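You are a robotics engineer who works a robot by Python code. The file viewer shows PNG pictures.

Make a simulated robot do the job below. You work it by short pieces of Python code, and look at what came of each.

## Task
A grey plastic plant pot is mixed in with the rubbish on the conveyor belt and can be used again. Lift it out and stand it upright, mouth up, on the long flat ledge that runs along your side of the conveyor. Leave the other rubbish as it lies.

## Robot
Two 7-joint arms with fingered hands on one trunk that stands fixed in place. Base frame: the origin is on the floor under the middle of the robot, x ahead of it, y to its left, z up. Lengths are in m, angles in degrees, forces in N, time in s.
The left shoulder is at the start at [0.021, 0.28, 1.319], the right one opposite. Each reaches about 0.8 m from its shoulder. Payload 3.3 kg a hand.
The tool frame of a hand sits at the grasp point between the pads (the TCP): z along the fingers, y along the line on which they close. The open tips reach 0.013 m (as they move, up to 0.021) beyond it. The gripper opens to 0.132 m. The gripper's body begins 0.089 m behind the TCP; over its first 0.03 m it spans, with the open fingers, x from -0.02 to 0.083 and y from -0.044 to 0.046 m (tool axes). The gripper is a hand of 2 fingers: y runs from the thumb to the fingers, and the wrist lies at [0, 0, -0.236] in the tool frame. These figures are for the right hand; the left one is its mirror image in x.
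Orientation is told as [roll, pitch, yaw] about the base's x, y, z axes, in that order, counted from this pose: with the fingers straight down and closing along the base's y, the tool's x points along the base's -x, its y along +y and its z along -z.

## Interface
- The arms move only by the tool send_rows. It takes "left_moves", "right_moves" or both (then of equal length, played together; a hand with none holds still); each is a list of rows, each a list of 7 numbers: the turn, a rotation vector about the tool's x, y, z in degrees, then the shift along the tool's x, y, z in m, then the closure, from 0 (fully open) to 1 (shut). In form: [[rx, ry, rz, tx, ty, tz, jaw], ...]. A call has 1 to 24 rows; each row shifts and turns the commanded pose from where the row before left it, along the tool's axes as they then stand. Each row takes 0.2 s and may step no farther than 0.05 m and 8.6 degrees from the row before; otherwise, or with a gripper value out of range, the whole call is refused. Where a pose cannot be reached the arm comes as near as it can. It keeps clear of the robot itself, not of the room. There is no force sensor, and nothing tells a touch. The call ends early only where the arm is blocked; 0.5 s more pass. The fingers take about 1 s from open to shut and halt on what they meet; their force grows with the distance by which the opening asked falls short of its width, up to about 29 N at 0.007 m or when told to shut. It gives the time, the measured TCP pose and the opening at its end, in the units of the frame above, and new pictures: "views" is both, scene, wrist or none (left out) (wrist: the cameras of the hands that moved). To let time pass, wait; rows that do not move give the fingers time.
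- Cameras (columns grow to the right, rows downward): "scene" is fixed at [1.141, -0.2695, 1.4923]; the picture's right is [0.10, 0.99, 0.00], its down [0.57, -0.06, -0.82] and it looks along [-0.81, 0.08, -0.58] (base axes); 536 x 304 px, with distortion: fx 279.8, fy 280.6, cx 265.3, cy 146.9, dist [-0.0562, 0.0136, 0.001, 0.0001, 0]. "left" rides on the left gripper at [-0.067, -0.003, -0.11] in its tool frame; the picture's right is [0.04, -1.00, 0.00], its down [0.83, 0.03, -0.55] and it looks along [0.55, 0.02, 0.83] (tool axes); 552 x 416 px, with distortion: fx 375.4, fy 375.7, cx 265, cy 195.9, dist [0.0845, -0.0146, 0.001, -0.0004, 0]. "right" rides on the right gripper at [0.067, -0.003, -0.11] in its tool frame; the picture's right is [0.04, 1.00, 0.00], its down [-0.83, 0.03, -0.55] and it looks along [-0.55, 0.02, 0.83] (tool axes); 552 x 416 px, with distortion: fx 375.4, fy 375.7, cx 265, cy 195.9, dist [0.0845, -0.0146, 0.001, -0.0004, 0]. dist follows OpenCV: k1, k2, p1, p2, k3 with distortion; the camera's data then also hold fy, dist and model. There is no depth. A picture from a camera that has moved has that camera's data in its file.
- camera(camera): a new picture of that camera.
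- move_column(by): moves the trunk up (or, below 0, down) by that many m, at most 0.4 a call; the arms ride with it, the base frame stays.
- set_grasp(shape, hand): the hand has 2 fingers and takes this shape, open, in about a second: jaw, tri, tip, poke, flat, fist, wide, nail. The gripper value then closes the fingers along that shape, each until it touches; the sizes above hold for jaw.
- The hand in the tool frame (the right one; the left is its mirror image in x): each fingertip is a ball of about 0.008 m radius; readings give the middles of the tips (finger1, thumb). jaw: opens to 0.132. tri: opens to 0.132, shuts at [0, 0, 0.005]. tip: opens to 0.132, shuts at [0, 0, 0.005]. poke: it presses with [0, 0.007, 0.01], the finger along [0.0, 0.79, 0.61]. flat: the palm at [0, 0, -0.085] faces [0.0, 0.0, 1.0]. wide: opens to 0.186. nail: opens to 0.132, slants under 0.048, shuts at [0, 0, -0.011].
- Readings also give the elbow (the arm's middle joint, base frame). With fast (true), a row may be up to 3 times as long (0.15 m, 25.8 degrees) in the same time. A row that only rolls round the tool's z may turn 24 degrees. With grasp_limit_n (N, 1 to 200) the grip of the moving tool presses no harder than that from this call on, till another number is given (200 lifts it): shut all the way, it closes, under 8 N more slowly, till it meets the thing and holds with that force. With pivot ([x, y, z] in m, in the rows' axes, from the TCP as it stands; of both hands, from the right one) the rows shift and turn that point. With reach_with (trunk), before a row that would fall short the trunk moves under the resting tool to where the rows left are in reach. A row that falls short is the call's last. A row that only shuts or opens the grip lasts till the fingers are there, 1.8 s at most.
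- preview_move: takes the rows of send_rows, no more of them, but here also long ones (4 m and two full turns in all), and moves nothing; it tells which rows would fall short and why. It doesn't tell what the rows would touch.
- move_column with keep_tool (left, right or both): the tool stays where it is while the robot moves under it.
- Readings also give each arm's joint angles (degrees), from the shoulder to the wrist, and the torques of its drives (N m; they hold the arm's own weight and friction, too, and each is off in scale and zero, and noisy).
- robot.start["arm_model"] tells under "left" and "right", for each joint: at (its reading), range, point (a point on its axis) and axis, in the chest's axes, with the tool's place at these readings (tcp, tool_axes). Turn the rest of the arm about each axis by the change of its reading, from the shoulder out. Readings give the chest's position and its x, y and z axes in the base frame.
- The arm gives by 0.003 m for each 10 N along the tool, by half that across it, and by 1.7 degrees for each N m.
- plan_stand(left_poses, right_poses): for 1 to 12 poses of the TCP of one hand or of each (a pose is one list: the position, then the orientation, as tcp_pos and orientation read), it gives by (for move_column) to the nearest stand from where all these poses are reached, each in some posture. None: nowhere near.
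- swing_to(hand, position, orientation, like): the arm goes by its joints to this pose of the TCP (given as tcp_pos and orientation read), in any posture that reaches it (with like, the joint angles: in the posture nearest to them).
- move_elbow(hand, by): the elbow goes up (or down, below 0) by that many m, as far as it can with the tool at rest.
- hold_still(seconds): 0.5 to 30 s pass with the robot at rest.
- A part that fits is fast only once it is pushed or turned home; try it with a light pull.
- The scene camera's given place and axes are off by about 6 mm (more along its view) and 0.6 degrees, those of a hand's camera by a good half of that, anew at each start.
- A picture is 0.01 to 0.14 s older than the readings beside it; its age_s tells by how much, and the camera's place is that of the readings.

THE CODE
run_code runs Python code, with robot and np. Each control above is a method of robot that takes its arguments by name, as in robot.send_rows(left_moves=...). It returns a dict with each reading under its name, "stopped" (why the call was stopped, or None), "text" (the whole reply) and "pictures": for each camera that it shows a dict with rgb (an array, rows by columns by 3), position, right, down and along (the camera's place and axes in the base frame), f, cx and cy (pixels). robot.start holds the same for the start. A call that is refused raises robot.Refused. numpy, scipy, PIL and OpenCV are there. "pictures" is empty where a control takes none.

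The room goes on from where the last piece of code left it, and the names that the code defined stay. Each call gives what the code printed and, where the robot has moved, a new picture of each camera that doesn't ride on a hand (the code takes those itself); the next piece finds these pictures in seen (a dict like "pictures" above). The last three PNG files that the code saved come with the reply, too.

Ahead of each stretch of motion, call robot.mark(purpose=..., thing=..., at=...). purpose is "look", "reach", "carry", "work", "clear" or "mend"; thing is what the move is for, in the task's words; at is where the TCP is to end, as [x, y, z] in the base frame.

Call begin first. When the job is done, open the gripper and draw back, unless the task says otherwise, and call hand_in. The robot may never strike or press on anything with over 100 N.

Request:
begin()

```text
The code runs in /workdir/runs/start0.
time: 0.0
left_tcp_pos: [0.3467, 0.0231, 1.3007]
left_orientation: [0.1, 0.1, 0.1]
left_grip_width: 0.1317
left_shape: jaw
left_fingertips: [[0.0, 0.0741, 0.0054], [0.0001, -0.0748, 0.0052]]
left_joint angles: [154.3, -14.2, -125.8, 72.3, -56.4, 74.2, -91.0]
left_joint torques: [8.28, 7.39, -0.45, -4.56, 0.03, -0.09, -0.15]
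left_elbow: [0.1567, 0.188, 1.5622]
right_tcp_pos: [0.4048, -0.3964, 1.2195]
right_orientation: [0.1, 0.0, 0.0]
right_grip_width: 0.1319
right_shape: jaw
right_fingertips: [[-0.0002, 0.0738, 0.0046], [-0.0001, -0.0738, 0.0055]]
right_joint angles: [-36.1, 146.3, 39.5, 83.0, -82.7, 43.2, 32.4]
right_joint torques: [11.95, 4.31, 2.78, -2.83, -0.01, -0.12, 0.07]
right_elbow: [0.1885, -0.4287, 1.5085]
trunk travel left (down, up): [-0.6, 0.161]
chest position: [0.0053, -0.0028, 1.318]
chest axes: [[1.0, 0.0, -0.0082], [0.0, 1.0, 0.0018], [0.0082, -0.0018, 1.0]]
at 0 s; pictures: scene
```

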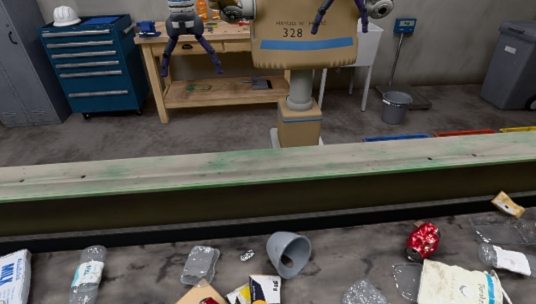

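```python
from PIL import Image
import json
print(robot.start.keys())
print(robot.start['arm_model'])
p0=robot.start['pictures']['scene']
print({k:v for k,v in p0.items() if k!='rgb'})
r=robot.camera(camera='scene'); print(r['text'])
p1=r['pictures']['scene']
Image.fromarray(p1['rgb']).resize((1608,912),Image.LANCZOS).save('s.png')
rl=robot.camera(camera='left'); pl=rl['pictures']['left']
rr=robot.camera(camera='right'); pr=rr['pictures']['right']
print({k:v for k,v in pl.items() if k!='rgb'})
print({k:v for k,v in pr.items() if k!='rgb'})
print(rr['text'])
Image.fromarray(pl['rgb']).resize((1104,832),Image.LANCZOS).save('l.png')
Image.fromarray(pr['rgb']).resize((1104,832),Image.LANCZOS).save('r.png')
```

```text
dict_keys(['stopped', 'text', 'time', 'left_tcp_pos', 'left_orientation', 'left_grip_width', 'left_shape', 'left_fingertips', 'left_joint angles', 'left_joint torques', 'left_elbow', 'right_tcp_pos', 'right_orientation', 'right_grip_width', 'right_shape', 'right_fingertips', 'right_joint angles', 'right_joint torques', 'right_elbow', 'trunk travel left (down, up)', 'chest position', 'chest axes', 'pictures', 'arm_model'])
{'left': {'at': [154.31, -14.18, -125.84, 72.31, -56.38, 74.15, -91.04], 'range': [[-66.0, 170.0], [-23.0, 147.0], [-147.0, 147.0], [2.0, 144.0], [-84.0, 84.0], [-115.0, 115.0], [-172.0, 172.0]], 'point': [[0.0157, 0.2165, 0.0006], [0.0157, 0.2826, 0.0004], [0.0521, 0.2613, 0.0769], [0.1498, 0.1894, 0.2432], [0.2659, 0.0265, 0.2421], [0.3342, 0.0277, 0.2235], [0.3347, 0.0276, 0.1685]], 'axis': [[0.0, -1.0, 0.0018], [-0.9026, 0.0008, 0.4305], [-0.4174, 0.2434, -0.8755], [0.7934, 0.5673, -0.2205], [-0.263, -0.0071, -0.9648], [-0.0178, 0.9998, -0.0025], [-0.0104, 0.0023, 0.9999]], 'slides': [False, False, False, False, False, False, False], 'tcp':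 [0.3366, 0.0272, -0.0129], 'tool_axes': [[-0.9999, 0.0002, -0.0104], [0.0002, 1.0, -0.0023], [0.0104, -0.0023, -0.9999]]}, 'right': {'at': [-36.05, 146.28, 39.52, 83.01, -82.74, 43.23, 32.39], 'range': [[-66.0, 170.0], [-23.0, 147.0], [-147.0, 147.0], [2.0, 144.0], [-84.0, 84.0], [-115.0, 115.0], [-172.0, 172.0]], 'point': [[0.0157, -0.2118, 0.0013], [0.0157, -0.2779, 0.0014], [0.0582, -0.3263, 0.0604], [0.1811, -0.4242, 0.1933], [0.3672, -0.351, 0.1963], [0.3938, -0.392, 0.1451], [0.3944, -0.3921, 0.0901]], 'axis': [[0.0, -1.0, 0.0018], [-0.8104, 0.001, 0.5859], [0.4873, -0.554, 0.675], [-0.2648, 0.6429, 0.7188], [0.3825, -0.6142, 0.6902], [0.8447, 0.5352, 0.0083], [0.0109, -0.0018, -0.9999]], 'slides': [False, False, False, False, False, False, False], 'tcp': [0.3963, -0.3925, -0.0912], 'tool_axes': [[-0.9999, 0.0005, -0.0109], [0.0006, 1.0, -0.0018], [0.0109, -0.0018, -0.9999]]}}
{'position': array([ 1.141 , -0.2695,  1.4923]), 'right': array([0.1001, 0.995 , 0.    ]), 'down': array([ 0.5735, -0.0577, -0.8172]), 'along': array([-0.8131,  0.0818, -0.5764]), 'f': 279.8, 'cx': 265.3, 'cy': 146.9, 'fy': 280.6, 'dist': array([-0.0562,  0.0136,  0.001 ,  0.0001,  0.    ]), 'model': 'radial', 'age_s': 0.042}
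taken
{'position': array([0.4149, 0.0191, 1.4095]), 'right': array([-0.0421, -0.9992, -0.0014]), 'down': array([-0.8318,  0.0343,  0.5539]), 'along': array([-0.5533,  0.0245, -0.8326]), 'f': 375.4, 'cx': 265.0, 'cy': 195.9, 'fy': 375.7, 'dist': array([ 0.0845, -0.0146,  0.001 , -0.0004,  0.    ]), 'model': 'radial', 'age_s': 0.028}
{'position': array([ 0.3382, -0.4   ,  1.3293]), 'right': array([-0.0403,  0.9992,  0.0022]), 'down': array([0.8326, 0.0324, 0.553 ]), 'along': array([ 0.5524,  0.0242, -0.8332]), 'f': 375.4, 'cx': 265.0, 'cy': 195.9, 'fy': 375.7, 'dist': array([ 0.0845, -0.0146,  0.001 , -0.0004,  0.    ]), 'model': 'radial', 'age_s': 0.036}
taken
at 0 s; pictures: s.png, l.png, r.png
```

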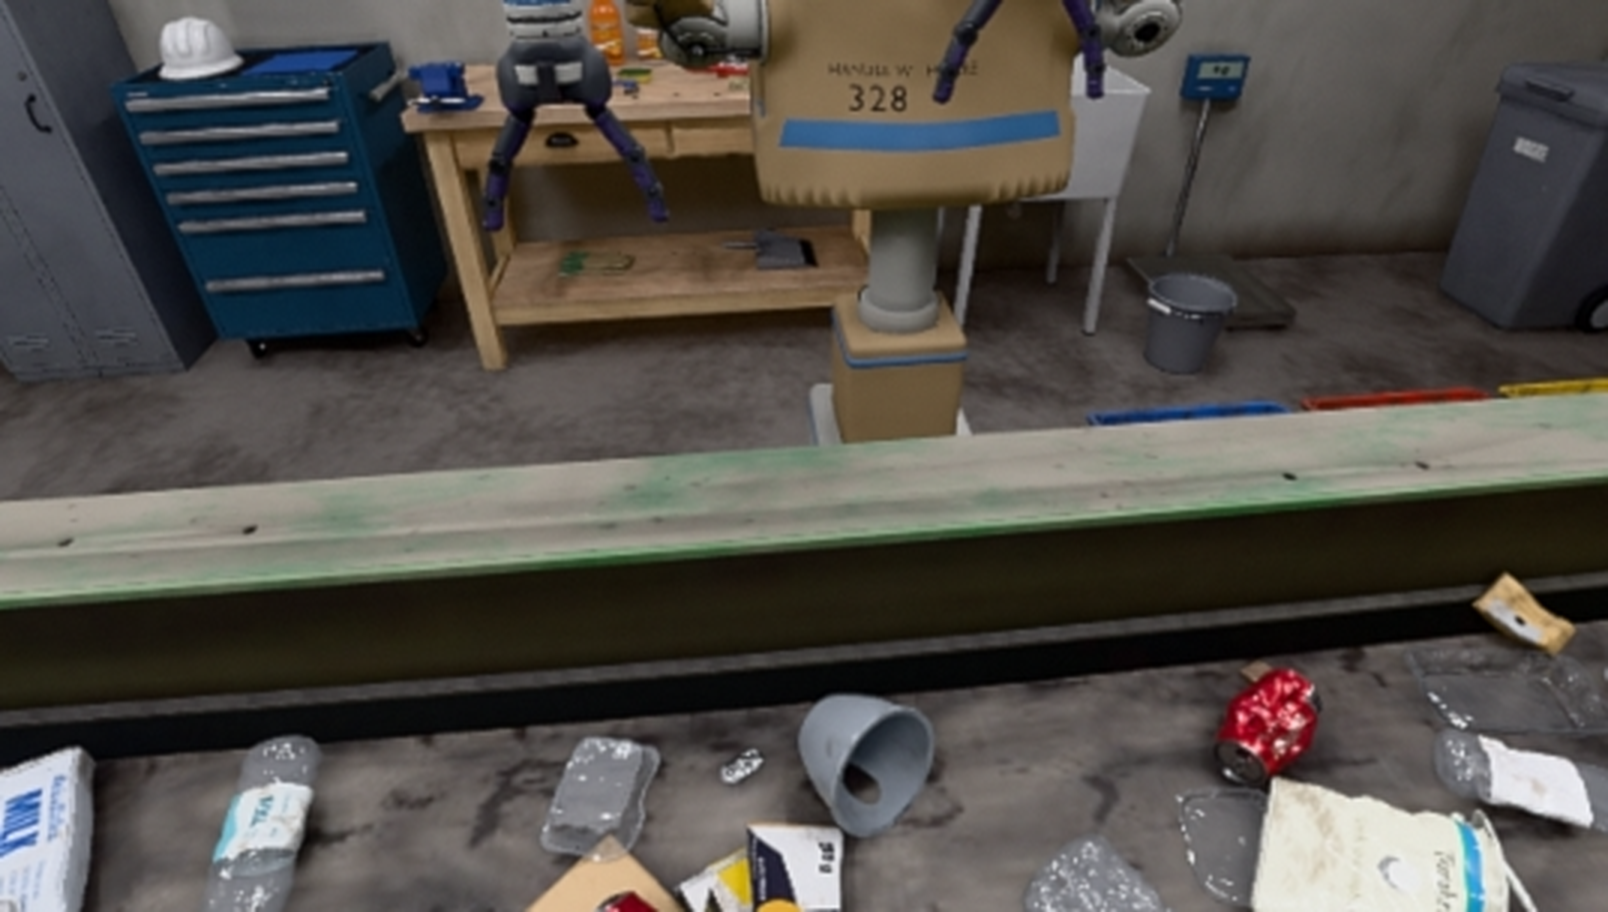

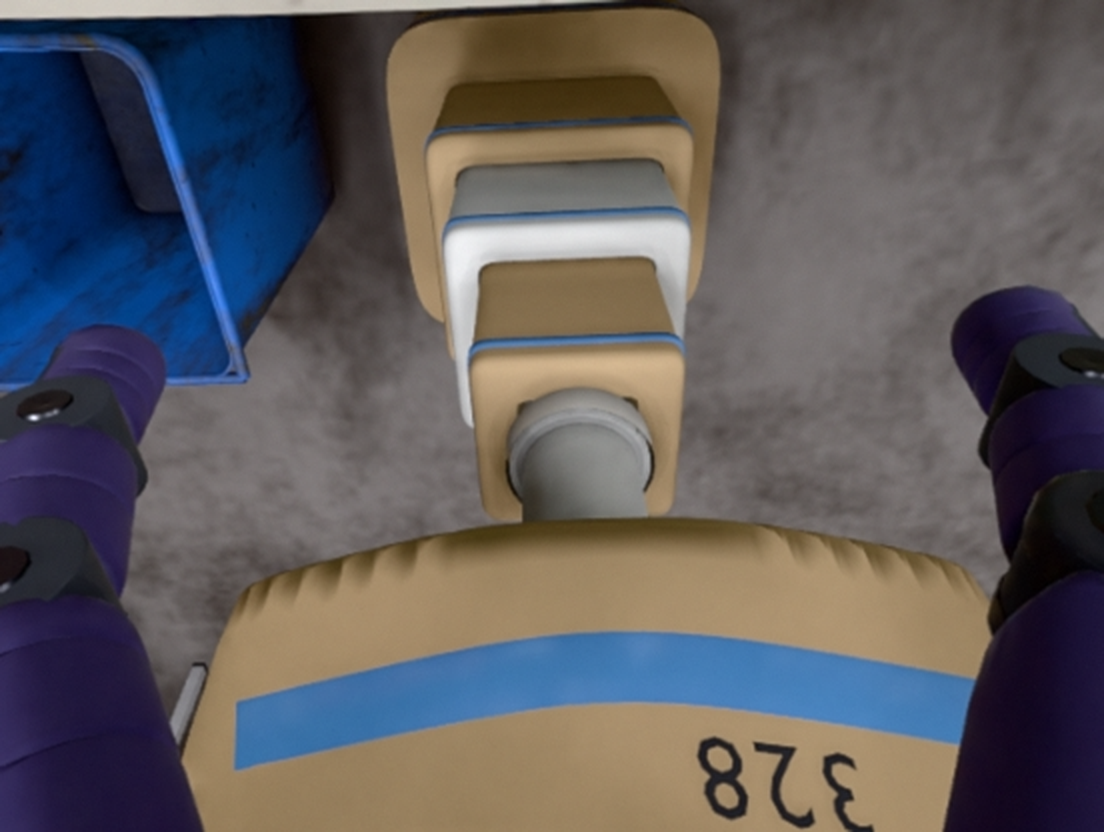

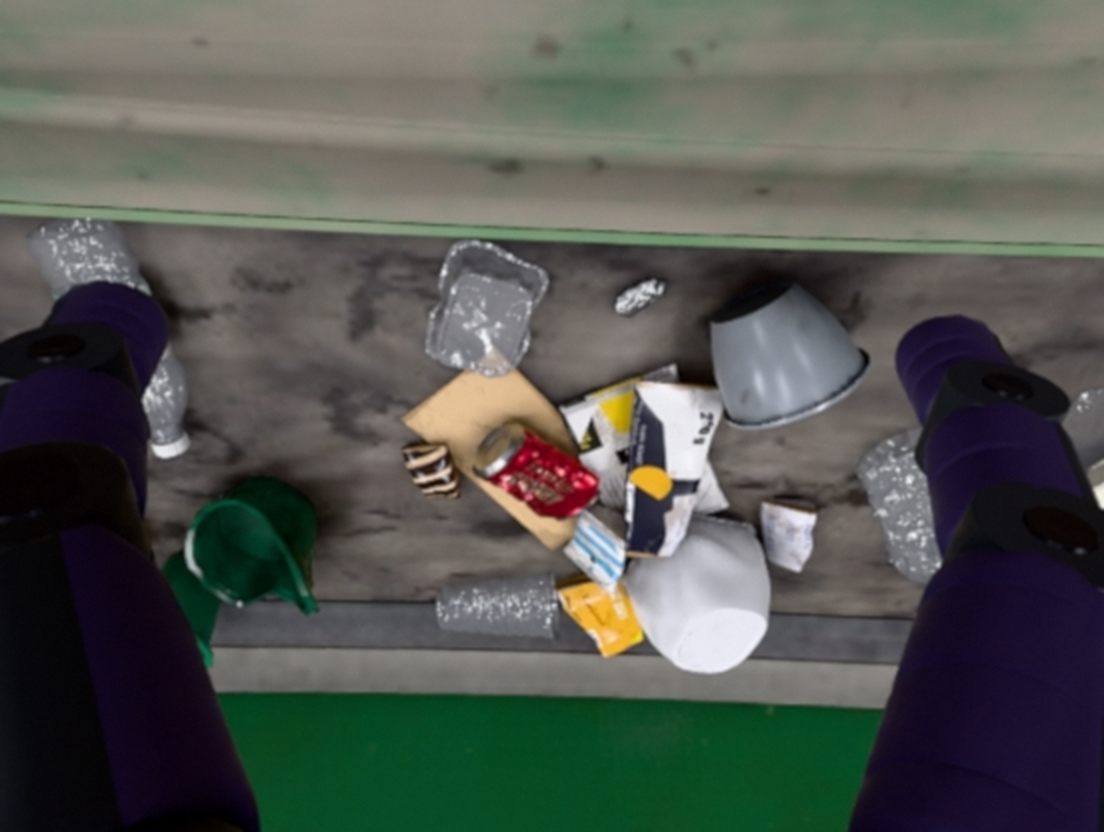

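```python
import cv2
from scipy.spatial.transform import Rotation as Rot
def K(p): return np.array([[p['f'],0,p['cx']],[0,p['fy'],p['cy']],[0,0,1.]])
def Rm(p):
    M=np.array([p['right'],p['down'],p['along']],float)
    u,s,vt=np.linalg.svd(M); return u@vt
def ray(p,uv):
    x=cv2.undistortPoints(np.array(uv,float).reshape(-1,1,2),K(p),np.array(p['dist'],float)).reshape(-1,2)
    d=np.c_[x,np.ones(len(x))]@Rm(p)
    return d/np.linalg.norm(d,axis=1)[:,None]
def proj(p,X):
    X=np.array(X,float).reshape(-1,3)
    Xc=(X-np.array(p['position']))@Rm(p).T
    return cv2.projectPoints(Xc,np.zeros(3),np.zeros(3),K(p),np.array(p['dist'],float))[0].reshape(-1,2)
def onz(p,uv,z):
    d=ray(p,uv); o=np.array(p['position']); return o+d*((z-o[2])/d[:,2])[:,None]
def tri(obs):
    A=np.zeros((3,3));b=np.zeros(3);L=[]
    for p,uv in obs:
        d=ray(p,uv)[0];o=np.array(p['position']);P=np.eye(3)-np.outer(d,d);A+=P;b+=P@o;L.append((P,o))
    X=np.linalg.solve(A,b); return X,[np.linalg.norm(P@(X-o)) for P,o in L]
def crop(p,box,s,name,pts=None,grid=10):
    from PIL import ImageDraw
    x0,y0,x1,y1=box
    im=Image.fromarray(p['rgb']).crop(box).resize(((x1-x0)*s,(y1-y0)*s),Image.BICUBIC)
    d=ImageDraw.Draw(im)
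    if grid:
        for x in range((x0//grid+1)*grid,x1,grid):
            X=(x-x0+.5)*s; d.line([X,0,X,8],fill='yellow'); d.text((X+2,8),str(x),fill='yellow')
        for y in range((y0//grid+1)*grid,y1,grid):
            Y=(y-y0+.5)*s; d.line([0,Y,8,Y],fill='yellow'); d.text((10,Y-4),str(y),fill='yellow')
    if pts is not None:
        for q,c in pts:
            for u,v in np.array(q).reshape(-1,2):
                X=(u-x0+.5)*s;Y=(v-y0+.5)*s; d.ellipse([X-1.5,Y-1.5,X+1.5,Y+1.5],fill=c)
    im.save(name)
crop(p1,(230,215,330,304),10,'s.png')
crop(pr,(295,120,455,240),7,'r.png')
# common features
for n,a,b in [('foil',(247,255),(320,148.5)),('carton corner',(250,275),(319,191)),('carton c2',(280,276),(360,195)),('card tip',(203,281),(249,174)),('ledge spot',(219,173),(299,82))]:
    print(n,tri([(p1,a),(pr,b)]))
```

```text
foil (array([ 0.63178456, -0.28197935,  0.72784738]), [np.float64(0.007330542542558904), np.float64(0.007330542542558867)])
carton corner (array([ 0.70909452, -0.27660913,  0.74657735]), [np.float64(0.0073763819421013115), np.float64(0.007376381942101304)])
carton c2 (array([ 0.71882994, -0.19495828,  0.74107861]), [np.float64(0.010282143791607844), np.float64(0.010282143791607825)])
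card tip (array([ 0.69577552, -0.41020515,  0.71585816]), [np.float64(0.004227722282176171), np.float64(0.004227722282176231)])
ledge spot (array([ 0.45994405, -0.35220833,  0.91886642]), [np.float64(0.00501417206788901), np.float64(0.005014172067888885)])
at 0 s; pictures: s.png, r.png
```

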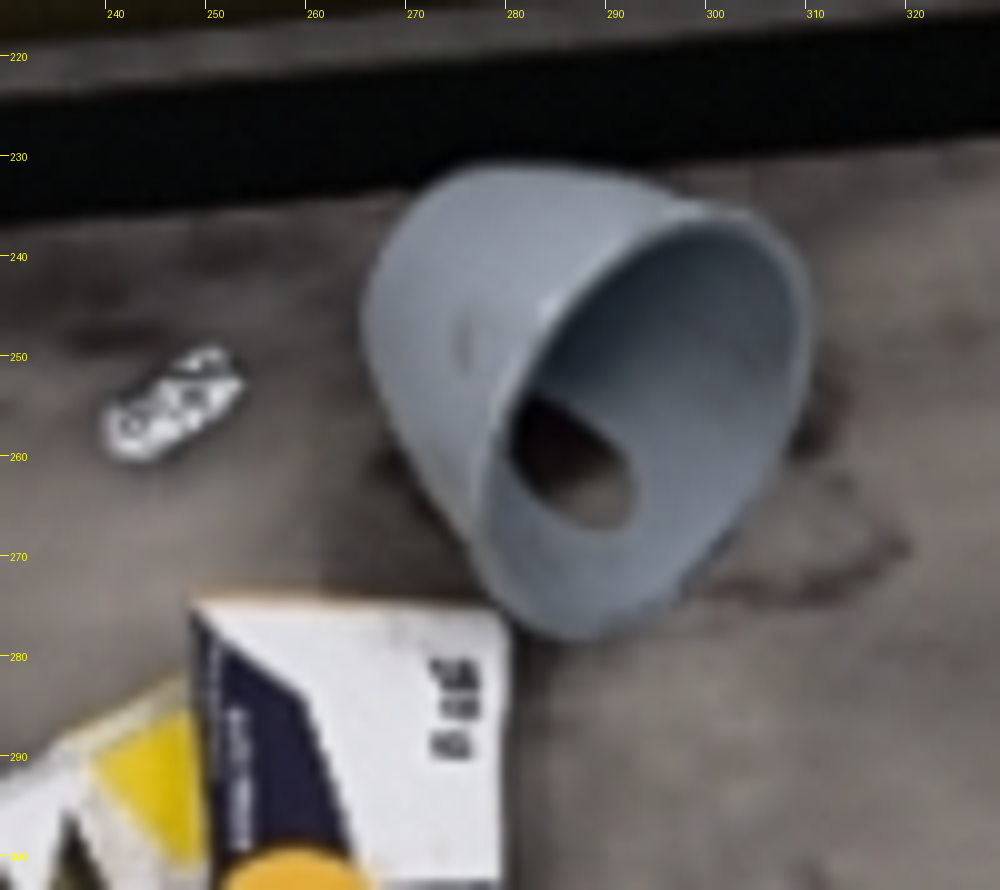

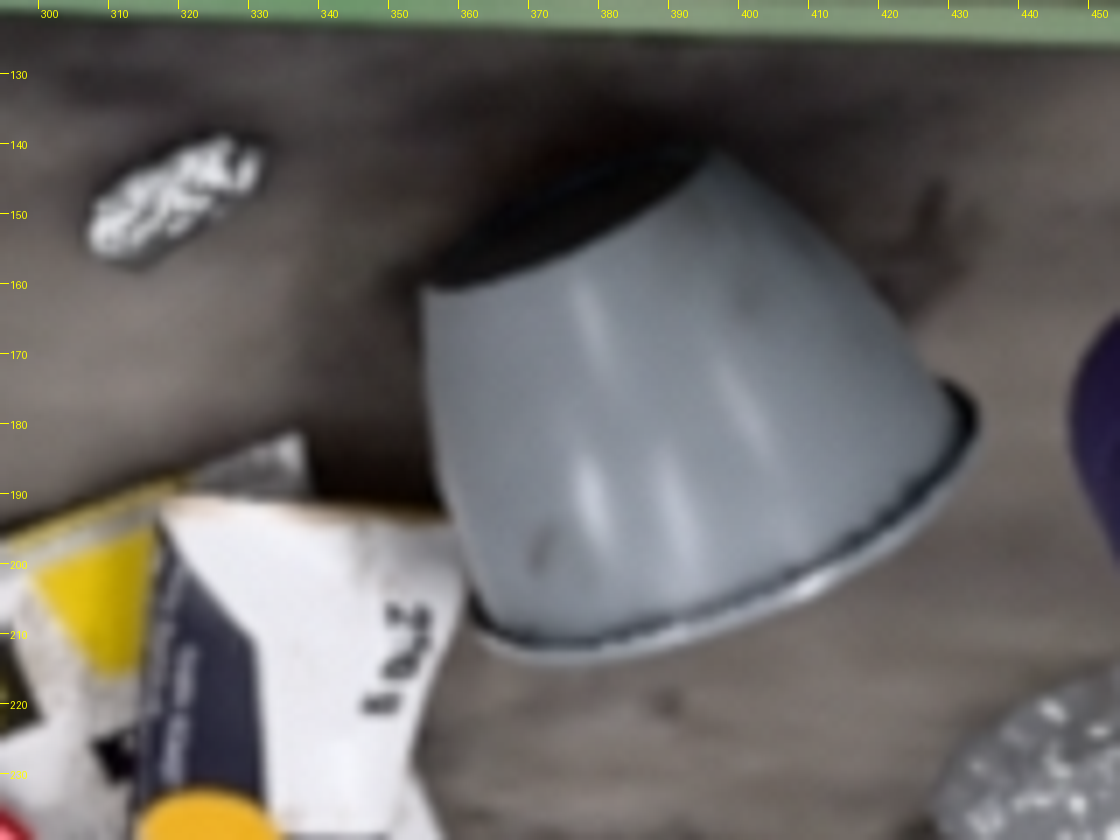

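```python
R0=np.diag([-1.,1,-1])
def ori2R(o): return Rot.from_euler('xyz',o,degrees=True).as_matrix()@R0
def R2ori(R): return Rot.from_matrix(R@R0.T).as_euler('xyz',degrees=True)
S=robot.start
for h in ['left','right']:
    R=ori2R(S[h+'_orientation']); T=np.array(S[h+'_tcp_pos'])+np.array(S[h+'_fingertips'])@R.T
    print(h,T,proj(p1,T))
    if h=='right': print(proj(pr,T))
crop(p1,(140,0,400,90),6,'s.png',pts=[(proj(p1,np.array(S[h+'_tcp_pos'])+np.array(S[h+'_fingertips'])@ori2R(S[h+'_orientation']).T),'red') for h in ['left','right']])
for h in ['right','left']:
  for pitch in [20,0,-20,-40]:
    for yaw in [25,205]:
        R=Rot.from_euler('z',25,degrees=True).as_matrix()@Rot.from_euler('y',pitch,degrees=True).as_matrix()@Rot.from_euler('z',yaw-25,degrees=True).as_matrix()@R0
        pose=[0.67,-0.16,0.775]+list(R2ori(R))
        try:
            r=robot.plan_stand(**{h+'_poses':[[float(x) for x in pose]]})
            print(h,pitch,yaw,np.round(R[:,2],2),r['text'])
        except Exception as e: print(h,pitch,yaw,e)
```

```text
left [[ 0.34656146  0.09720918  1.29542935]
 [ 0.34672123 -0.05169089  1.29536964]] [[364.83669564  36.48773929]
 [314.17229307  37.24905242]]
right [[ 0.405      -0.32259208  1.21502881]
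 [ 0.4049     -0.47019029  1.2138712 ]] [[218.62058319  75.70505898]
 [163.44257995  78.55514225]]
[[478.45272172 181.47143923]
 [ 50.71710325 165.01688603]]
right 20 25 [-0.31 -0.14 -0.94] by: None
right 20 205 [-0.31 -0.14 -0.94] by: None
right 0 25 [ 0.  0. -1.] by: None
right 0 205 [ 0.  0. -1.] by: None
right -20 25 [ 0.31  0.14 -0.94] by: None
right -20 205 [ 0.31  0.14 -0.94] by: None
right -40 25 [ 0.58  0.27 -0.77] by: -0.4
right -40 205 [ 0.58  0.27 -0.77] by: -0.4
left 20 25 [-0.31 -0.14 -0.94] by: None
left 20 205 [-0.31 -0.14 -0.94] by: None
left 0 25 [ 0.  0. -1.] by: None
left 0 205 [ 0.  0. -1.] by: None
left -20 25 [ 0.31  0.14 -0.94] by: None
left -20 205 [ 0.31  0.14 -0.94] by: None
left -40 25 [ 0.58  0.27 -0.77] by: None
left -40 205 [ 0.58  0.27 -0.77] by: None
at 0 s; pictures: scene, s.png
```

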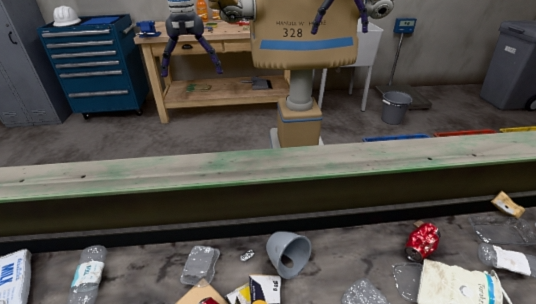

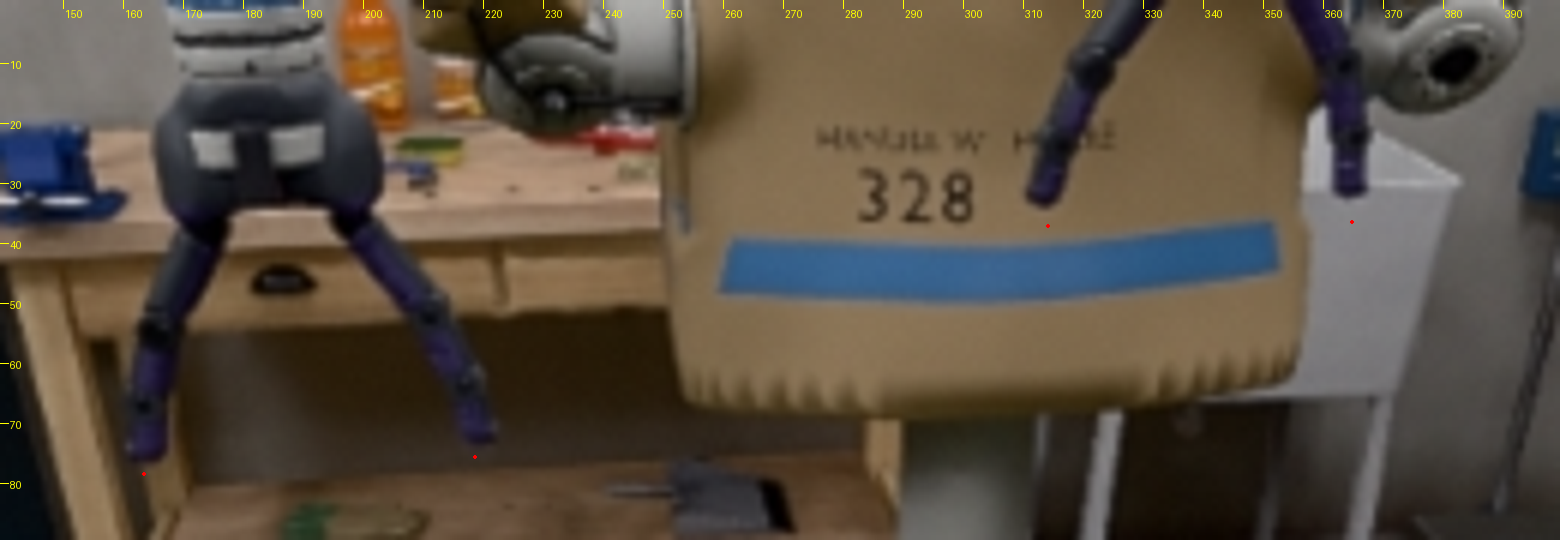

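```python
AM=robot.start['arm_model']
def fk(h,q,cp=None,cA=None):
    m=AM[h]; R=np.eye(3); t=np.zeros(3); pts=[]; axs=[]
    for i in range(7):
        a=np.array(m['axis'][i]); a=a/np.linalg.norm(a); p=np.array(m['point'][i])
        pts.append(R@p+t); axs.append(R@a)
        Ri=Rot.from_rotvec(a*np.radians(q[i]-m['at'][i])).as_matrix()
        t=R@(p-Ri@p)+t; R=R@Ri
    tcp=R@np.array(m['tcp'])+t; Rt=R@np.array(m['tool_axes']).T
    pts=np.array(pts); axs=np.array(axs)
    if cp is not None:
        A=np.array(cA).T
        return A@tcp+cp, A@Rt, pts@A.T+cp, axs@A.T
    return tcp,Rt,pts,axs
print(fk('right',S['right_joint angles'],np.array(S['chest position']),S['chest axes'])[:3])
for e in [2,10,20,30,40,60,83]:
    q=list(S['right_joint angles']); q[3]=e
    t,R,P,_=fk('right',q); print(e,np.linalg.norm(P[5]-P[1]),np.linalg.norm(t-0.236*R[:,2]-P[1]))
def ps(h,pos,R):
    r=robot.plan_stand(**{h+'_poses':[[float(x) for x in list(pos)+list(R2ori(R))]]})
    return r.get('by')
def Rz(a): return Rot.from_euler('z',a,degrees=True).as_matrix()
def Ry(a): return Rot.from_euler('y',a,degrees=True).as_matrix()
def Rx(a): return Rot.from_euler('x',a,degrees=True).as_matrix()
for z in [0.6,0.78,0.9,1.05]:
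    print(z,[(x,ps('right',[x,-0.28,z],R0)) for x in [0.5,0.54,0.58,0.62,0.66,0.70]])
```

```text
(array([ 0.40099224, -0.39521719,  1.22251642]), array([[-9.99990075e-01,  4.34826810e-04,  2.45641661e-03],
       [ 3.67798516e-04,  1.00000315e+00, -5.78533523e-04],
       [-2.45572136e-03, -5.83834359e-04, -9.99993083e-01]]), array([[ 0.02101066, -0.21460234,  1.31879002],
       [ 0.02101146, -0.28070252,  1.31877104],
       [ 0.06405639, -0.32918336,  1.37731152],
       [ 0.18818395, -0.42726624,  1.50893969],
       [ 0.37432118, -0.35409948,  1.51033792],
       [ 0.40048764, -0.39500584,  1.45883787],
       [ 0.4006232 , -0.39503865,  1.40383274]]))
2 0.504089178484617 0.5040509294138286
10 0.5062423273967306 0.5061877783236439
20 0.5056266990992289 0.5055528944691603
30 0.5013430324276128 0.5012513754430129
40 0.4934286070112749 0.4933206792237615
60 0.4670170107897602 0.4668820534489916
83 0.4203257663951106 0.42017075042959384
0.6 [(0.5, -0.4), (0.54, -0.6), (0.58, -0.6), (0.62, None), (0.66, None), (0.7, None)]
0.78 [(0.5, -0.4), (0.54, -0.4), (0.58, -0.4), (0.62, None), (0.66, None), (0.7, None)]
0.9 [(0.5, -0.2), (0.54, -0.2), (0.58, None), (0.62, None), (0.66, None), (0.7, None)]
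1.05 [(0.5, 0.0), (0.54, 0.0), (0.58, None), (0.62, None), (0.66, None), (0.7, None)]
at 0 s; pictures: scene
```

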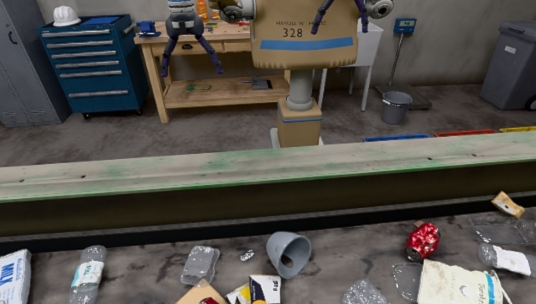

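```python
import time
t0=time.time()
def maxx(z,y=-0.28,R=R0,lo=0.45,hi=0.8,h='right'):
    b=None
    for i in range(6):
        m=(lo+hi)/2; r=ps(h,[m,y,z],R)
        if r is None: hi=m
        else: lo=m;b=r
    return round(lo,3),b
for z in [0.4,0.5,0.6,0.7,0.75,0.8,0.85,0.9,1.0,1.1]:
    print(z,maxx(z),round(time.time()-t0,1))
r=robot.preview_move(right_moves=[[0,0,0,-0.265,0.236,0.44,0]])
print(r['text'])
```

```text
0.4 (0.636, -0.6) 0.8
0.5 (0.641, -0.6) 1.5
0.6 (0.625, -0.6) 2.3
0.7 (0.598, -0.5) 3.0
0.75 (0.587, -0.4) 3.8
0.8 (0.576, -0.3) 4.6
0.85 (0.57, -0.3) 5.4
0.9 (0.565, -0.2) 6.1
1.0 (0.554, -0.1) 6.9
1.1 (0.554, 0.0) 7.6
right hand would fall short: row 1 (row 1: joint 2, 5 at its end (1 is at the shoulder); short by 0.483 m and 0.0 degrees; no clear posture reaches the last pose from here; with reach_with the robot looks for a place from which the rows are in reach)
right fingertips at the last pose, as now bent (base frame): [[0.669, -0.085, 0.777], [0.669, -0.233, 0.777]]
at 0 s; pictures: scene
```

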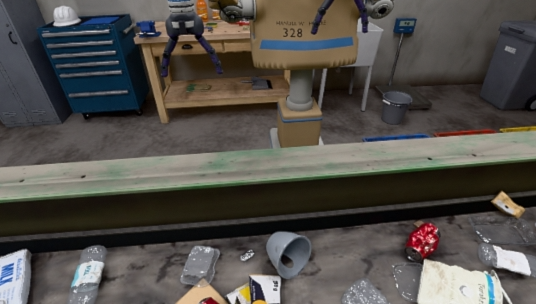

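```python
def avg(cam,n=6):
    ps_=[robot.camera(camera=cam)['pictures'][cam] for i in range(n)]
    p=dict(ps_[-1]); p['rgb']=np.mean([q['rgb'].astype(float) for q in ps_],0).round().astype(np.uint8); return p
ps0=avg('scene'); pr0=avg('right'); pl0=avg('left')
crop(ps0,(50,140,310,304),6,'s.png')
crop(pr0,(0,0,390,260),4,'r.png',grid=20)
print(robot.camera(camera='scene').get('time'))
```

```text
None
at 0 s; pictures: s.png, r.png
```

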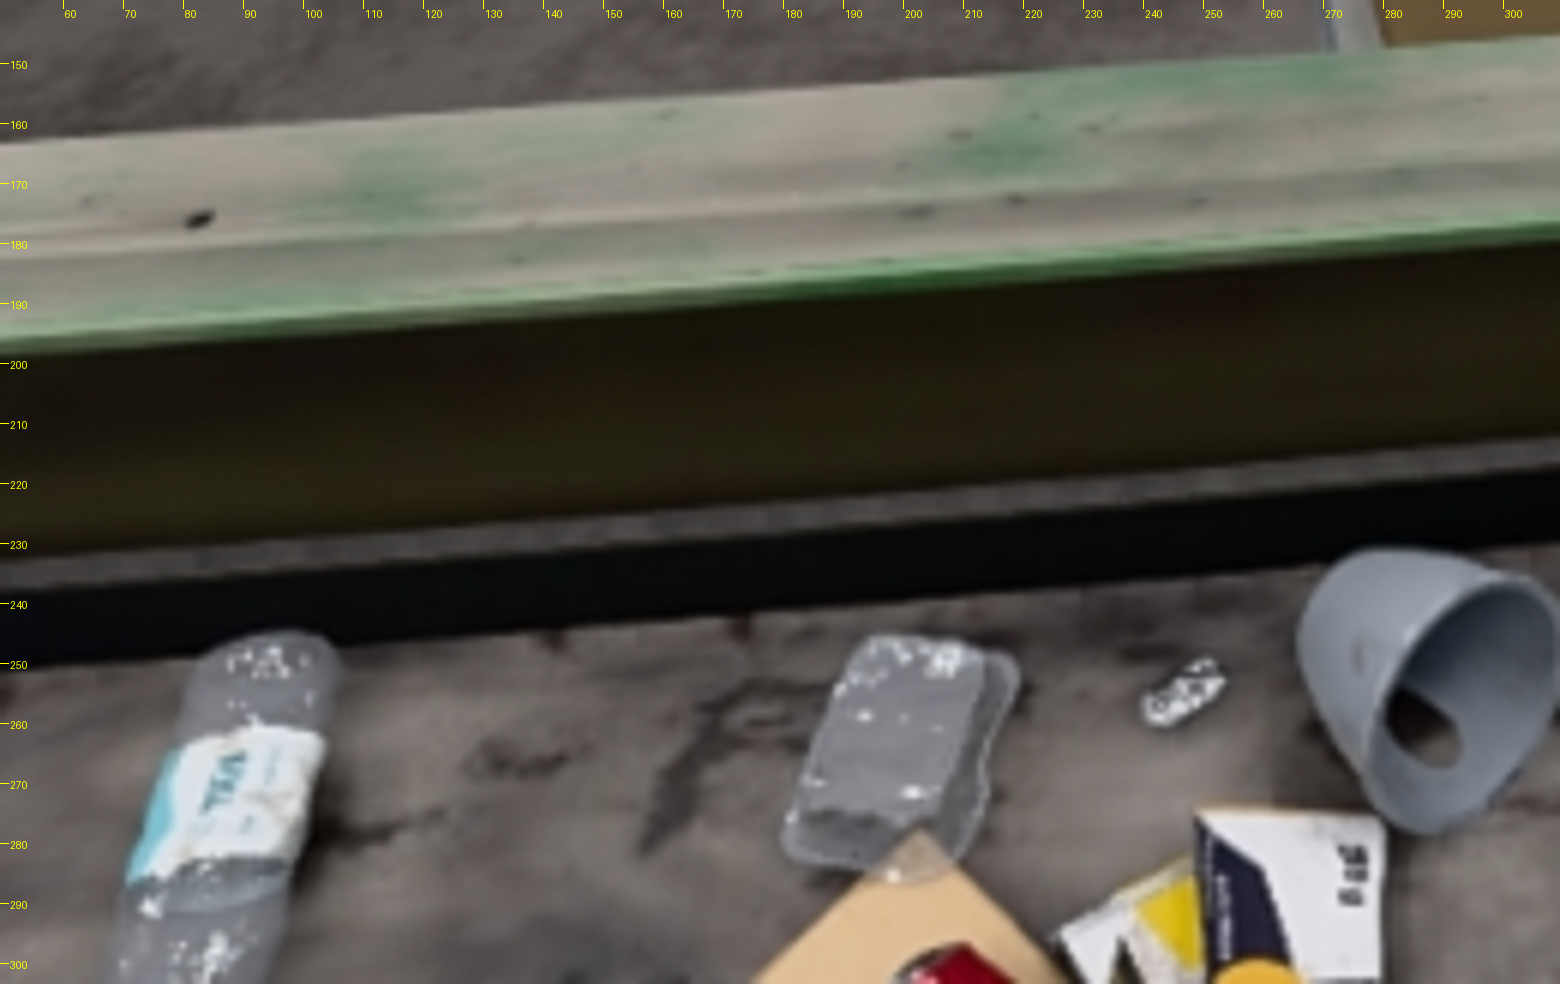

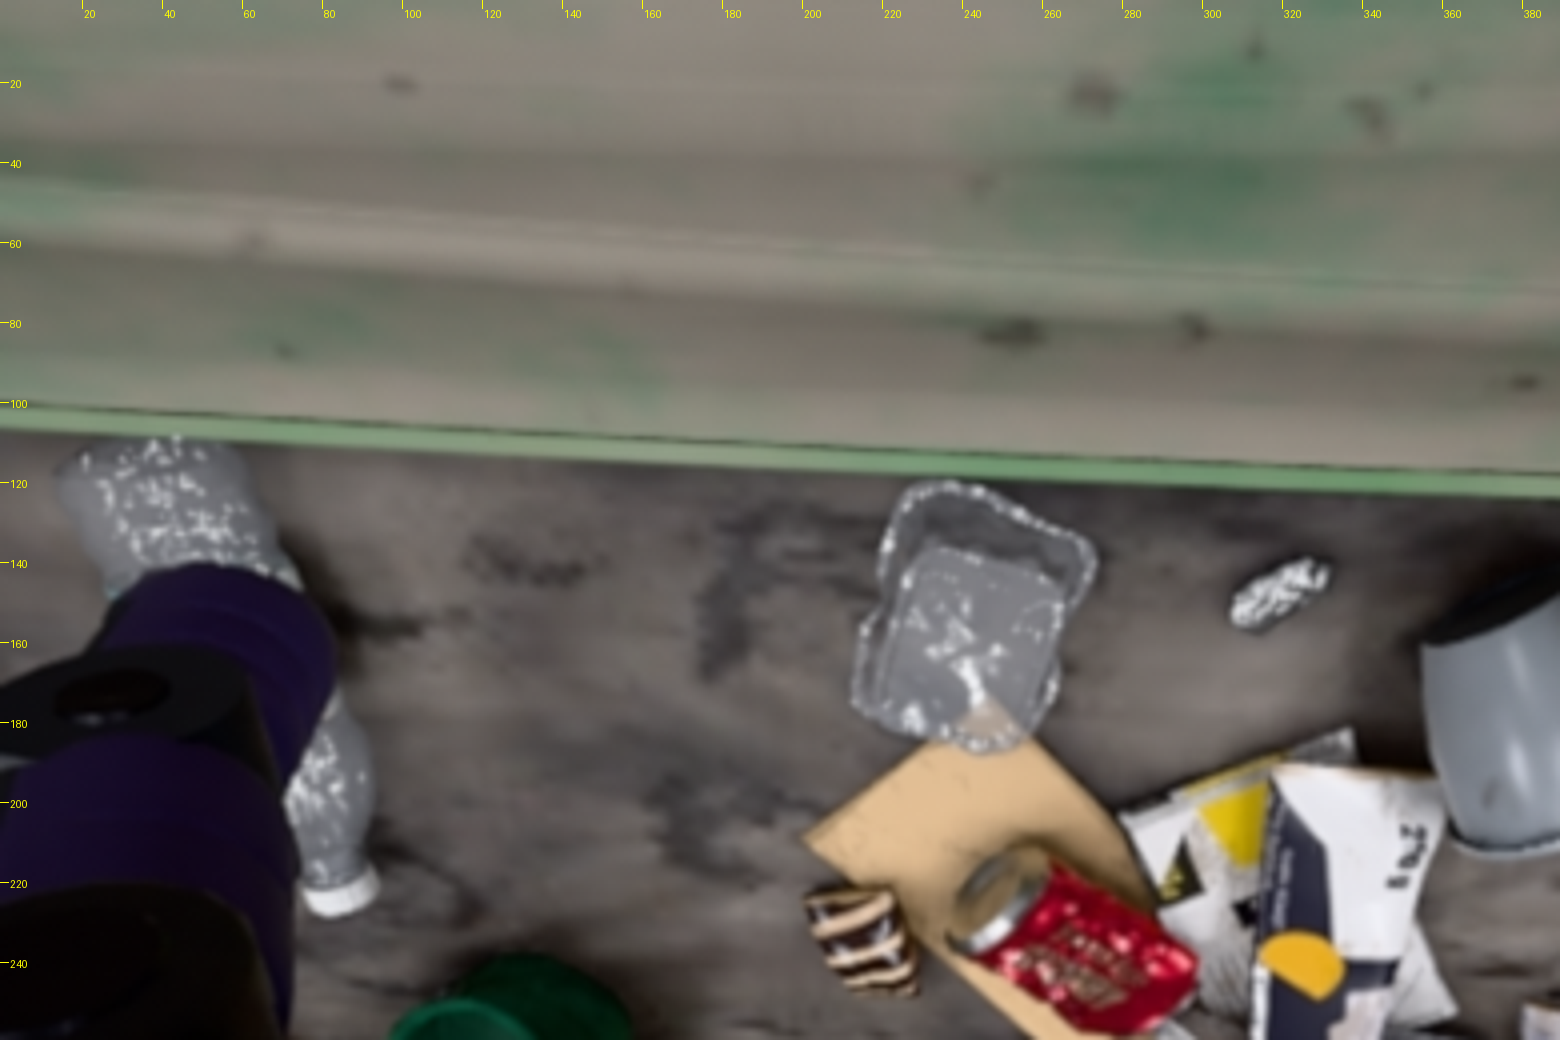

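```python
from scipy.optimize import least_squares
def adj(p,d):
    q=dict(p); M=Rm(p); M2=Rot.from_rotvec(np.radians(d[3:6])).as_matrix()@M
    q['position']=np.array(p['position'])+M.T@np.array(d[:3]); q['right'],q['down'],q['along']=M2; return q
ML=[((209.5,161.8),(272.7,23)),((231.3,160.8),(342,28)),((222,158.8),(313.2,12)),((202,174.6),(252.5,82.5)),((219,172.8),(298.3,81.2)),((249,173),(380.5,95)),((135.5,182.5),(71,87)),((155,167.3),(99.5,20.3))]
MB=[((135,266.5),(130,141.5)),((157,281),(176.5,169.5)),((202.7,277.5),(247,173))]
MO=[((246.8,254.8),(319.5,148)),((248.7,274.5),(317,190.7)),((276,248.5),(372,198)),((225.5,294.3),(279.5,203))]
tips=np.vstack([np.array(S[h+'_tcp_pos'])+np.array(S[h+'_fingertips'])@ori2R(S[h+'_orientation']).T for h in ['left','right']])
tuv=np.array([(364.5,29.9),(313.5,31.3),(218.3,70.8),(164,73.7)])
def res(x):
    a=adj(ps0,x[:6]); b=adj(pr0,x[6:12]); r=[]
    r+=list(x[:3]/np.array([.004,.004,.008]))+list(x[3:6]/.45)+list(x[6:9]/.0025)+list(x[9:12]/.25)
    r+=list(((proj(a,tips)-tuv)/1.0).ravel())
    for i,(u,v) in enumerate(ML+MB+MO):
        X,_=tri([(a,u),(b,v)])
        r+=list((proj(a,X)[0]-u)/.6)+list((proj(b,X)[0]-v)/1.)
        if i<len(ML): r.append((X[2]-x[12])/.002)
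        elif i<len(ML)+len(MB): r.append((X[2]-x[13])/.003)
    return np.array(r)
sol=least_squares(res,np.r_[np.zeros(12),.92,.72],x_scale=[.01]*3+[1]*3+[.01]*3+[1]*3+[.01,.01],loss='soft_l1')
xs=sol.x; print(np.round(xs,4),sol.cost); print(np.round(sol.fun[:20],1))
dS,dR=xs[:6],xs[6:12]
cs=adj(ps0,dS); cr=adj(pr0,dR); zl,zb=xs[12:]
for u,v in ML+MB+MO: X,e=tri([(cs,u),(cr,v)]); print(np.round(X,4),round(e[0],4))
print('near edge',onz(cs,[(50,163.3),(170,155.3),(300,145.8)],zl))
print('far edge',onz(cs,[(50,195.8),(170,186),(300,176.7)],zl), onz(cr,[(5,106.5),(200,115.5),(385,123.5)],zl))
print('left cam edge',onz(pl0,[(5,9),(190,7),(340,2.5)],zl))
print('belt edge',onz(cs,[(50,251),(170,242),(300,230.5)],zb))
```

```text
[-1.400e-03  3.100e-03 -3.200e-03  9.271e-01  8.200e-03 -4.593e-01
  1.600e-03  6.000e-04 -2.600e-03 -1.370e-02 -2.839e-01  4.990e-02
  9.032e-01  7.074e-01] 4.772326993027725
[-0.4  0.8 -0.4  2.1  0.  -1.   0.6  0.2 -1.  -0.1 -1.1  0.2  0.1  0.
  0.4 -0.2  0.3 -0.3 -0.5  0.1]
[ 0.4059 -0.3848  0.9035] 0.0001
[ 0.408  -0.3123  0.9029] 0.0001
[ 0.3942 -0.3438  0.9032] 0.0004
[ 0.4675 -0.4047  0.9033] 0.0003
[ 0.4641 -0.3521  0.9026] 0.0005
[ 0.4764 -0.2567  0.9034] 0.0001
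[ 0.4832 -0.6072  0.9041] 0.0005
[ 0.4134 -0.5624  0.9023] 0.0005
[ 0.6437 -0.6243  0.7066] 0.0002
[ 0.6974 -0.5468  0.7076] 0.0
[ 0.6993 -0.4138  0.708 ] 0.0003
[ 0.6398 -0.2816  0.7106] 0.0002
[ 0.718  -0.2793  0.7331] 0.0003
[ 0.6866 -0.1977  0.7998] 0.0003
[ 0.7602 -0.3469  0.717 ] 0.0006
near edge [[ 0.3526538  -0.93425104  0.9031575 ]
 [ 0.35420974 -0.52375869  0.9031575 ]
 [ 0.35045162 -0.06653731  0.9031575 ]]
far edge [[ 0.51411328 -0.8535019   0.9031575 ]
 [ 0.5089349  -0.49811019  0.9031575 ]
 [ 0.51131618 -0.0998905   0.9031575 ]] [[ 0.51060362 -0.68508629  0.9031575 ]
 [ 0.50937216 -0.46598673  0.9031575 ]
 [ 0.51072299 -0.24348004  0.9031575 ]]
left cam edge [[ 0.35451427  0.32789017  0.9031575 ]
 [ 0.35280024  0.11205435  0.9031575 ]
 [ 0.35003221 -0.06658208  0.9031575 ]]
belt edge [[ 0.56425574 -0.91875897  0.70740129]
 [ 0.56530618 -0.5301167   0.70740129]
 [ 0.56536406 -0.09741374  0.70740129]]
at 0 s; pictures: none, as the robot has not moved
```

```python
def cS(P): return np.array(P)/10-0.5+[230,215]
def cRr(P): return np.array(P)/7-0.5+[295,120]
rimS=cS([(700,203),(760,213),(800,260),(813,320),(800,410),(765,490),(715,565),(660,615),(590,641),(530,628),(485,590)])
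rimSi=cS([(710,225),(770,250),(795,320),(600,275),(540,350),(500,440),(487,530)])
rimR=cRr([(975,405),(975,440),(930,510),(850,570),(750,620),(650,652),(560,665),(500,655),(470,620)])
botR=cRr([(420,287),(450,293),(520,283),(600,250),(670,205),(712,160),(705,145)])
silS=cS([(640,177),(570,163),(500,161),(440,177),(385,240),(361,320),(375,390),(420,470),(455,520)])
silR=cRr([(424,340),(430,420),(443,510),(462,580),(760,185),(830,250),(890,320),(930,370)])
def frame(az,el):
    a=np.array([np.cos(np.radians(az))*np.cos(np.radians(el)),np.sin(np.radians(az))*np.cos(np.radians(el)),np.sin(np.radians(el))])
    u=np.cross([0,0,1],a); u/=np.linalg.norm(u); return a,u,np.cross(a,u)
TH=np.linspace(0,2*np.pi,121)
def circ(c,a,u,v,s,r): return c+a*s+r*(np.outer(np.cos(TH),u)+np.outer(np.sin(TH),v))
def dpoly(P,Q):
    A=Q[:-1];B=Q[1:];D=B-A;out=[]
    for p in P:
        t=np.clip(((p-A)*D).sum(1)/np.maximum((D*D).sum(1),1e-12),0,1); out.append(np.min(np.linalg.norm(A+D*t[:,None]-p,axis=1)))
    return np.array(out)
def prof(sh,s):
    h,r0,r1,b,Rr=sh; t=s/h; return r0+(r1-r0)*t+4*b*t*(1-t)
def body(c,a,u,v,sh,n=12): return np.vstack([circ(c,a,u,v,s,prof(sh,s)) for s in np.linspace(0,sh[0],n)])
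def hull(Q):
    H=cv2.convexHull(Q.astype(np.float32),returnPoints=False).ravel(); H=Q[H]; return np.vstack([H,H[:1]])
def resp(x):
    c=x[:3]; a,u,v=frame(x[3],x[4]); sh=x[5:10]; h,r0,r1,b,Rr=sh
    rim=np.vstack([circ(c,a,u,v,h,Rr),circ(c,a,u,v,h-.003,Rr)]); B=body(c,a,u,v,sh)
    return np.r_[dpoly(rimS,hull(proj(cs,rim))),dpoly(rimSi,proj(cs,circ(c,a,u,v,h,x[10]))),dpoly(rimR,hull(proj(cr,rim))),dpoly(botR,proj(cr,circ(c,a,u,v,0,r0))),dpoly(silS,hull(proj(cs,B))),dpoly(silR,hull(proj(cr,B)))]
sp=least_squares(resp,[0.64,-0.18,0.745,25,15,.085,.037,.06,.004,.064,.057],x_scale=[.01]*3+[5,5]+[.01]*6,diff_step=1e-4)
xp=sp.x; print(np.round(xp,4),np.round(sp.fun,1))
c=xp[:3]; a,u,v=frame(xp[3],xp[4]); sh=xp[5:10]
B=body(c,a,u,v,sh,5); rim=circ(c,a,u,v,sh[0],sh[4])
print('min z',B[:,2].min(),rim[:,2].min(),circ(c,a,u,v,0,sh[1])[:,2].min(),'mouth',c+a*sh[0],a,u)
crop(cs,(230,215,330,304),10,'s.png',pts=[(proj(cs,B),'red'),(proj(cs,rim),'lime')])
crop(cr,(295,120,455,240),7,'r.png',pts=[(proj(cr,B),'red'),(proj(cr,rim),'lime')])
```

```text
[ 6.37500e-01 -1.85000e-01  7.44400e-01  3.36751e+01  1.98975e+01
  7.79000e-02  4.61000e-02  6.50000e-02 -2.17000e-02  6.50000e-02
  5.84000e-02] [0.8 0.  0.1 0.1 0.2 0.4 0.1 0.4 0.5 0.5 0.8 0.4 0.1 0.1 0.5 0.5 0.  1.1
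 0.7 1.1 0.1 0.5 0.6 0.3 0.2 0.9 0.1 4.1 0.7 3.5 4.6 2.3 2.2 4.5 0.5 0.5
 0.  1.  0.9 0.2 0.9 0.4 0.5 1.7 0.7 0.4 0.1 1.  0.3 0.1 0.3]
min z 0.7010002680621747 0.7097223180500073 0.7010002680621747 mouth [ 0.69846089 -0.1444445   0.77086494] [0.78251515 0.52138227 0.34033889] [-0.55448335  0.83219482  0.        ]
at 0 s; pictures: s.png, r.png
```

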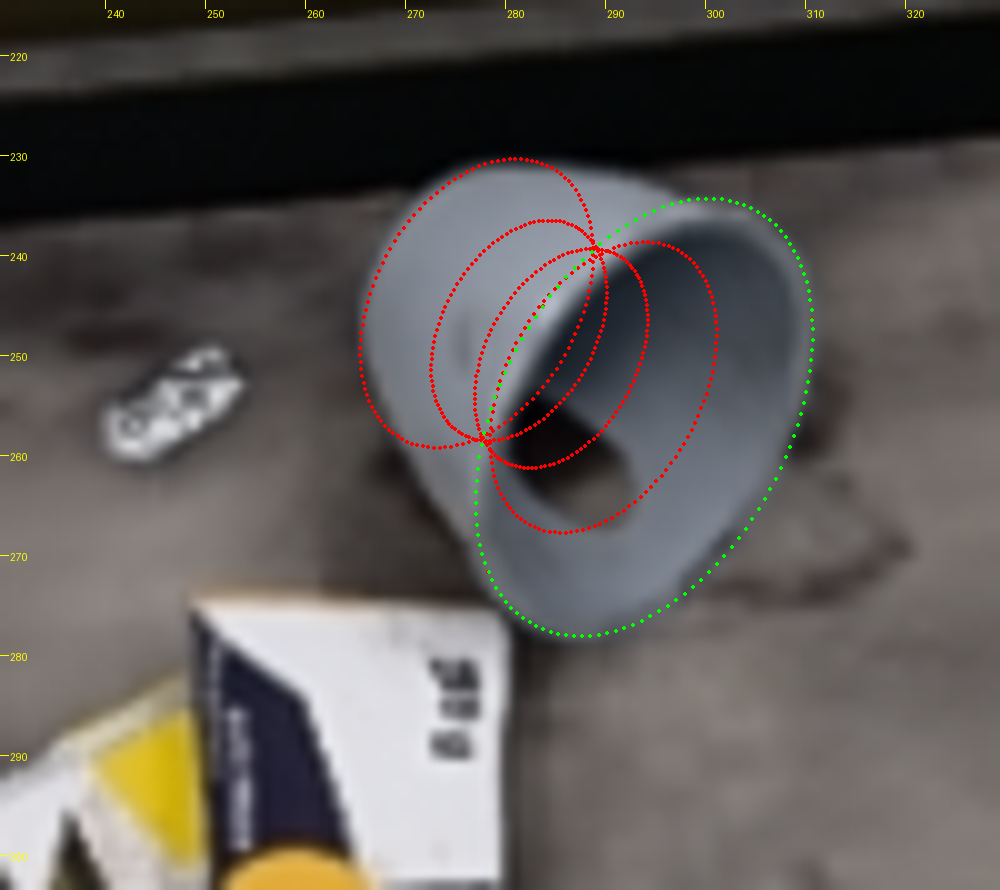

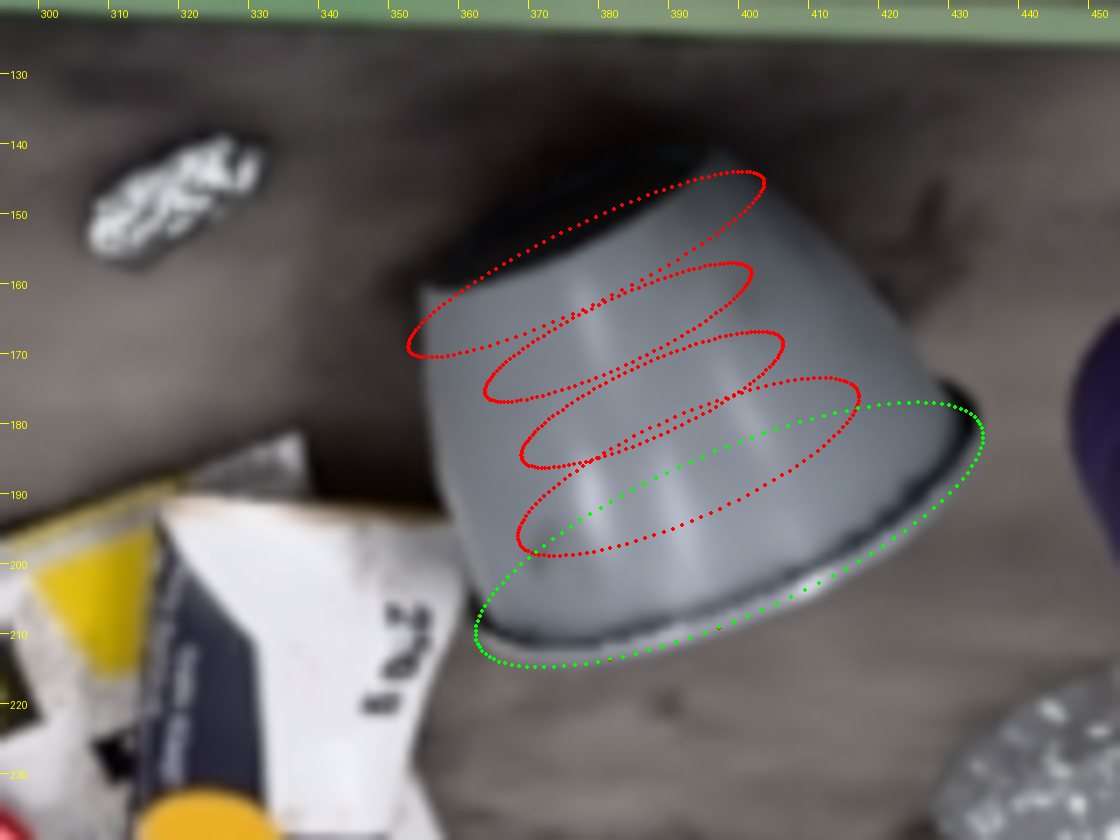

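```python
lb=[.55,-.25,.7,0,0,.06,.025,.05,0,.055,.05]; ub=[.7,-.1,.8,60,35,.12,.05,.07,.012,.075,.065]
sp=least_squares(resp,[0.628,-0.191,0.741,33,19,.09,.038,.061,.004,.065,.058],bounds=(lb,ub),x_scale=[.01]*3+[5,5]+[.01]*6,diff_step=1e-4)
xp=sp.x; print(np.round(xp,4),np.round(sp.fun,1))
c=xp[:3]; a,u,v=frame(xp[3],xp[4]); sh=xp[5:10]
B=body(c,a,u,v,sh,5); rim=circ(c,a,u,v,sh[0],sh[4])
print('min z',B[:,2].min(),rim[:,2].min(),circ(c,a,u,v,0,sh[1])[:,2].min(),'mouth',c+a*sh[0],a,u)
print([(round(s,3),round(2*prof(sh,s),4)) for s in np.linspace(0,sh[0],10)])
crop(cs,(230,215,330,304),10,'s.png',pts=[(proj(cs,B),'red'),(proj(cs,rim),'lime')])
crop(cr,(295,120,455,240),7,'r.png',pts=[(proj(cr,B),'red'),(proj(cr,rim),'lime')])
```

```text
[ 6.26900e-01 -1.90800e-01  7.41600e-01  3.30268e+01  1.72203e+01
  8.88000e-02  3.80000e-02  6.26000e-02  4.10000e-03  6.54000e-02
  5.99000e-02] [0.  0.4 0.1 0.1 0.1 0.1 0.5 0.8 0.6 0.  0.2 0.  0.1 0.3 0.1 0.1 0.1 0.4
 0.4 1.  0.5 0.  0.2 0.2 0.1 0.2 0.5 0.  0.7 0.3 0.5 0.1 0.3 0.1 0.7 0.7
 0.5 0.4 0.  0.1 0.2 0.4 0.7 0.4 0.2 0.3 0.4 0.1 0.  0.3 0.2]
min z 0.7028091219696223 0.7053819380351057 0.705333055455273 mouth [ 0.69800428 -0.14455217  0.76787993] [0.80083246 0.52059985 0.29604589] [-0.54503159  0.83841551  0.        ]
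[(np.float64(0.0), np.float64(0.0759)), (np.float64(0.01), np.float64(0.0846)), (np.float64(0.02), np.float64(0.0925)), (np.float64(0.03), np.float64(0.0996)), (np.float64(0.039), np.float64(0.1059)), (np.float64(0.049), np.float64(0.1114)), (np.float64(0.059), np.float64(0.116)), (np.float64(0.069), np.float64(0.1199)), (np.float64(0.079), np.float64(0.123)), (np.float64(0.089), np.float64(0.1252))]
at 0 s; pictures: s.png, r.png
```

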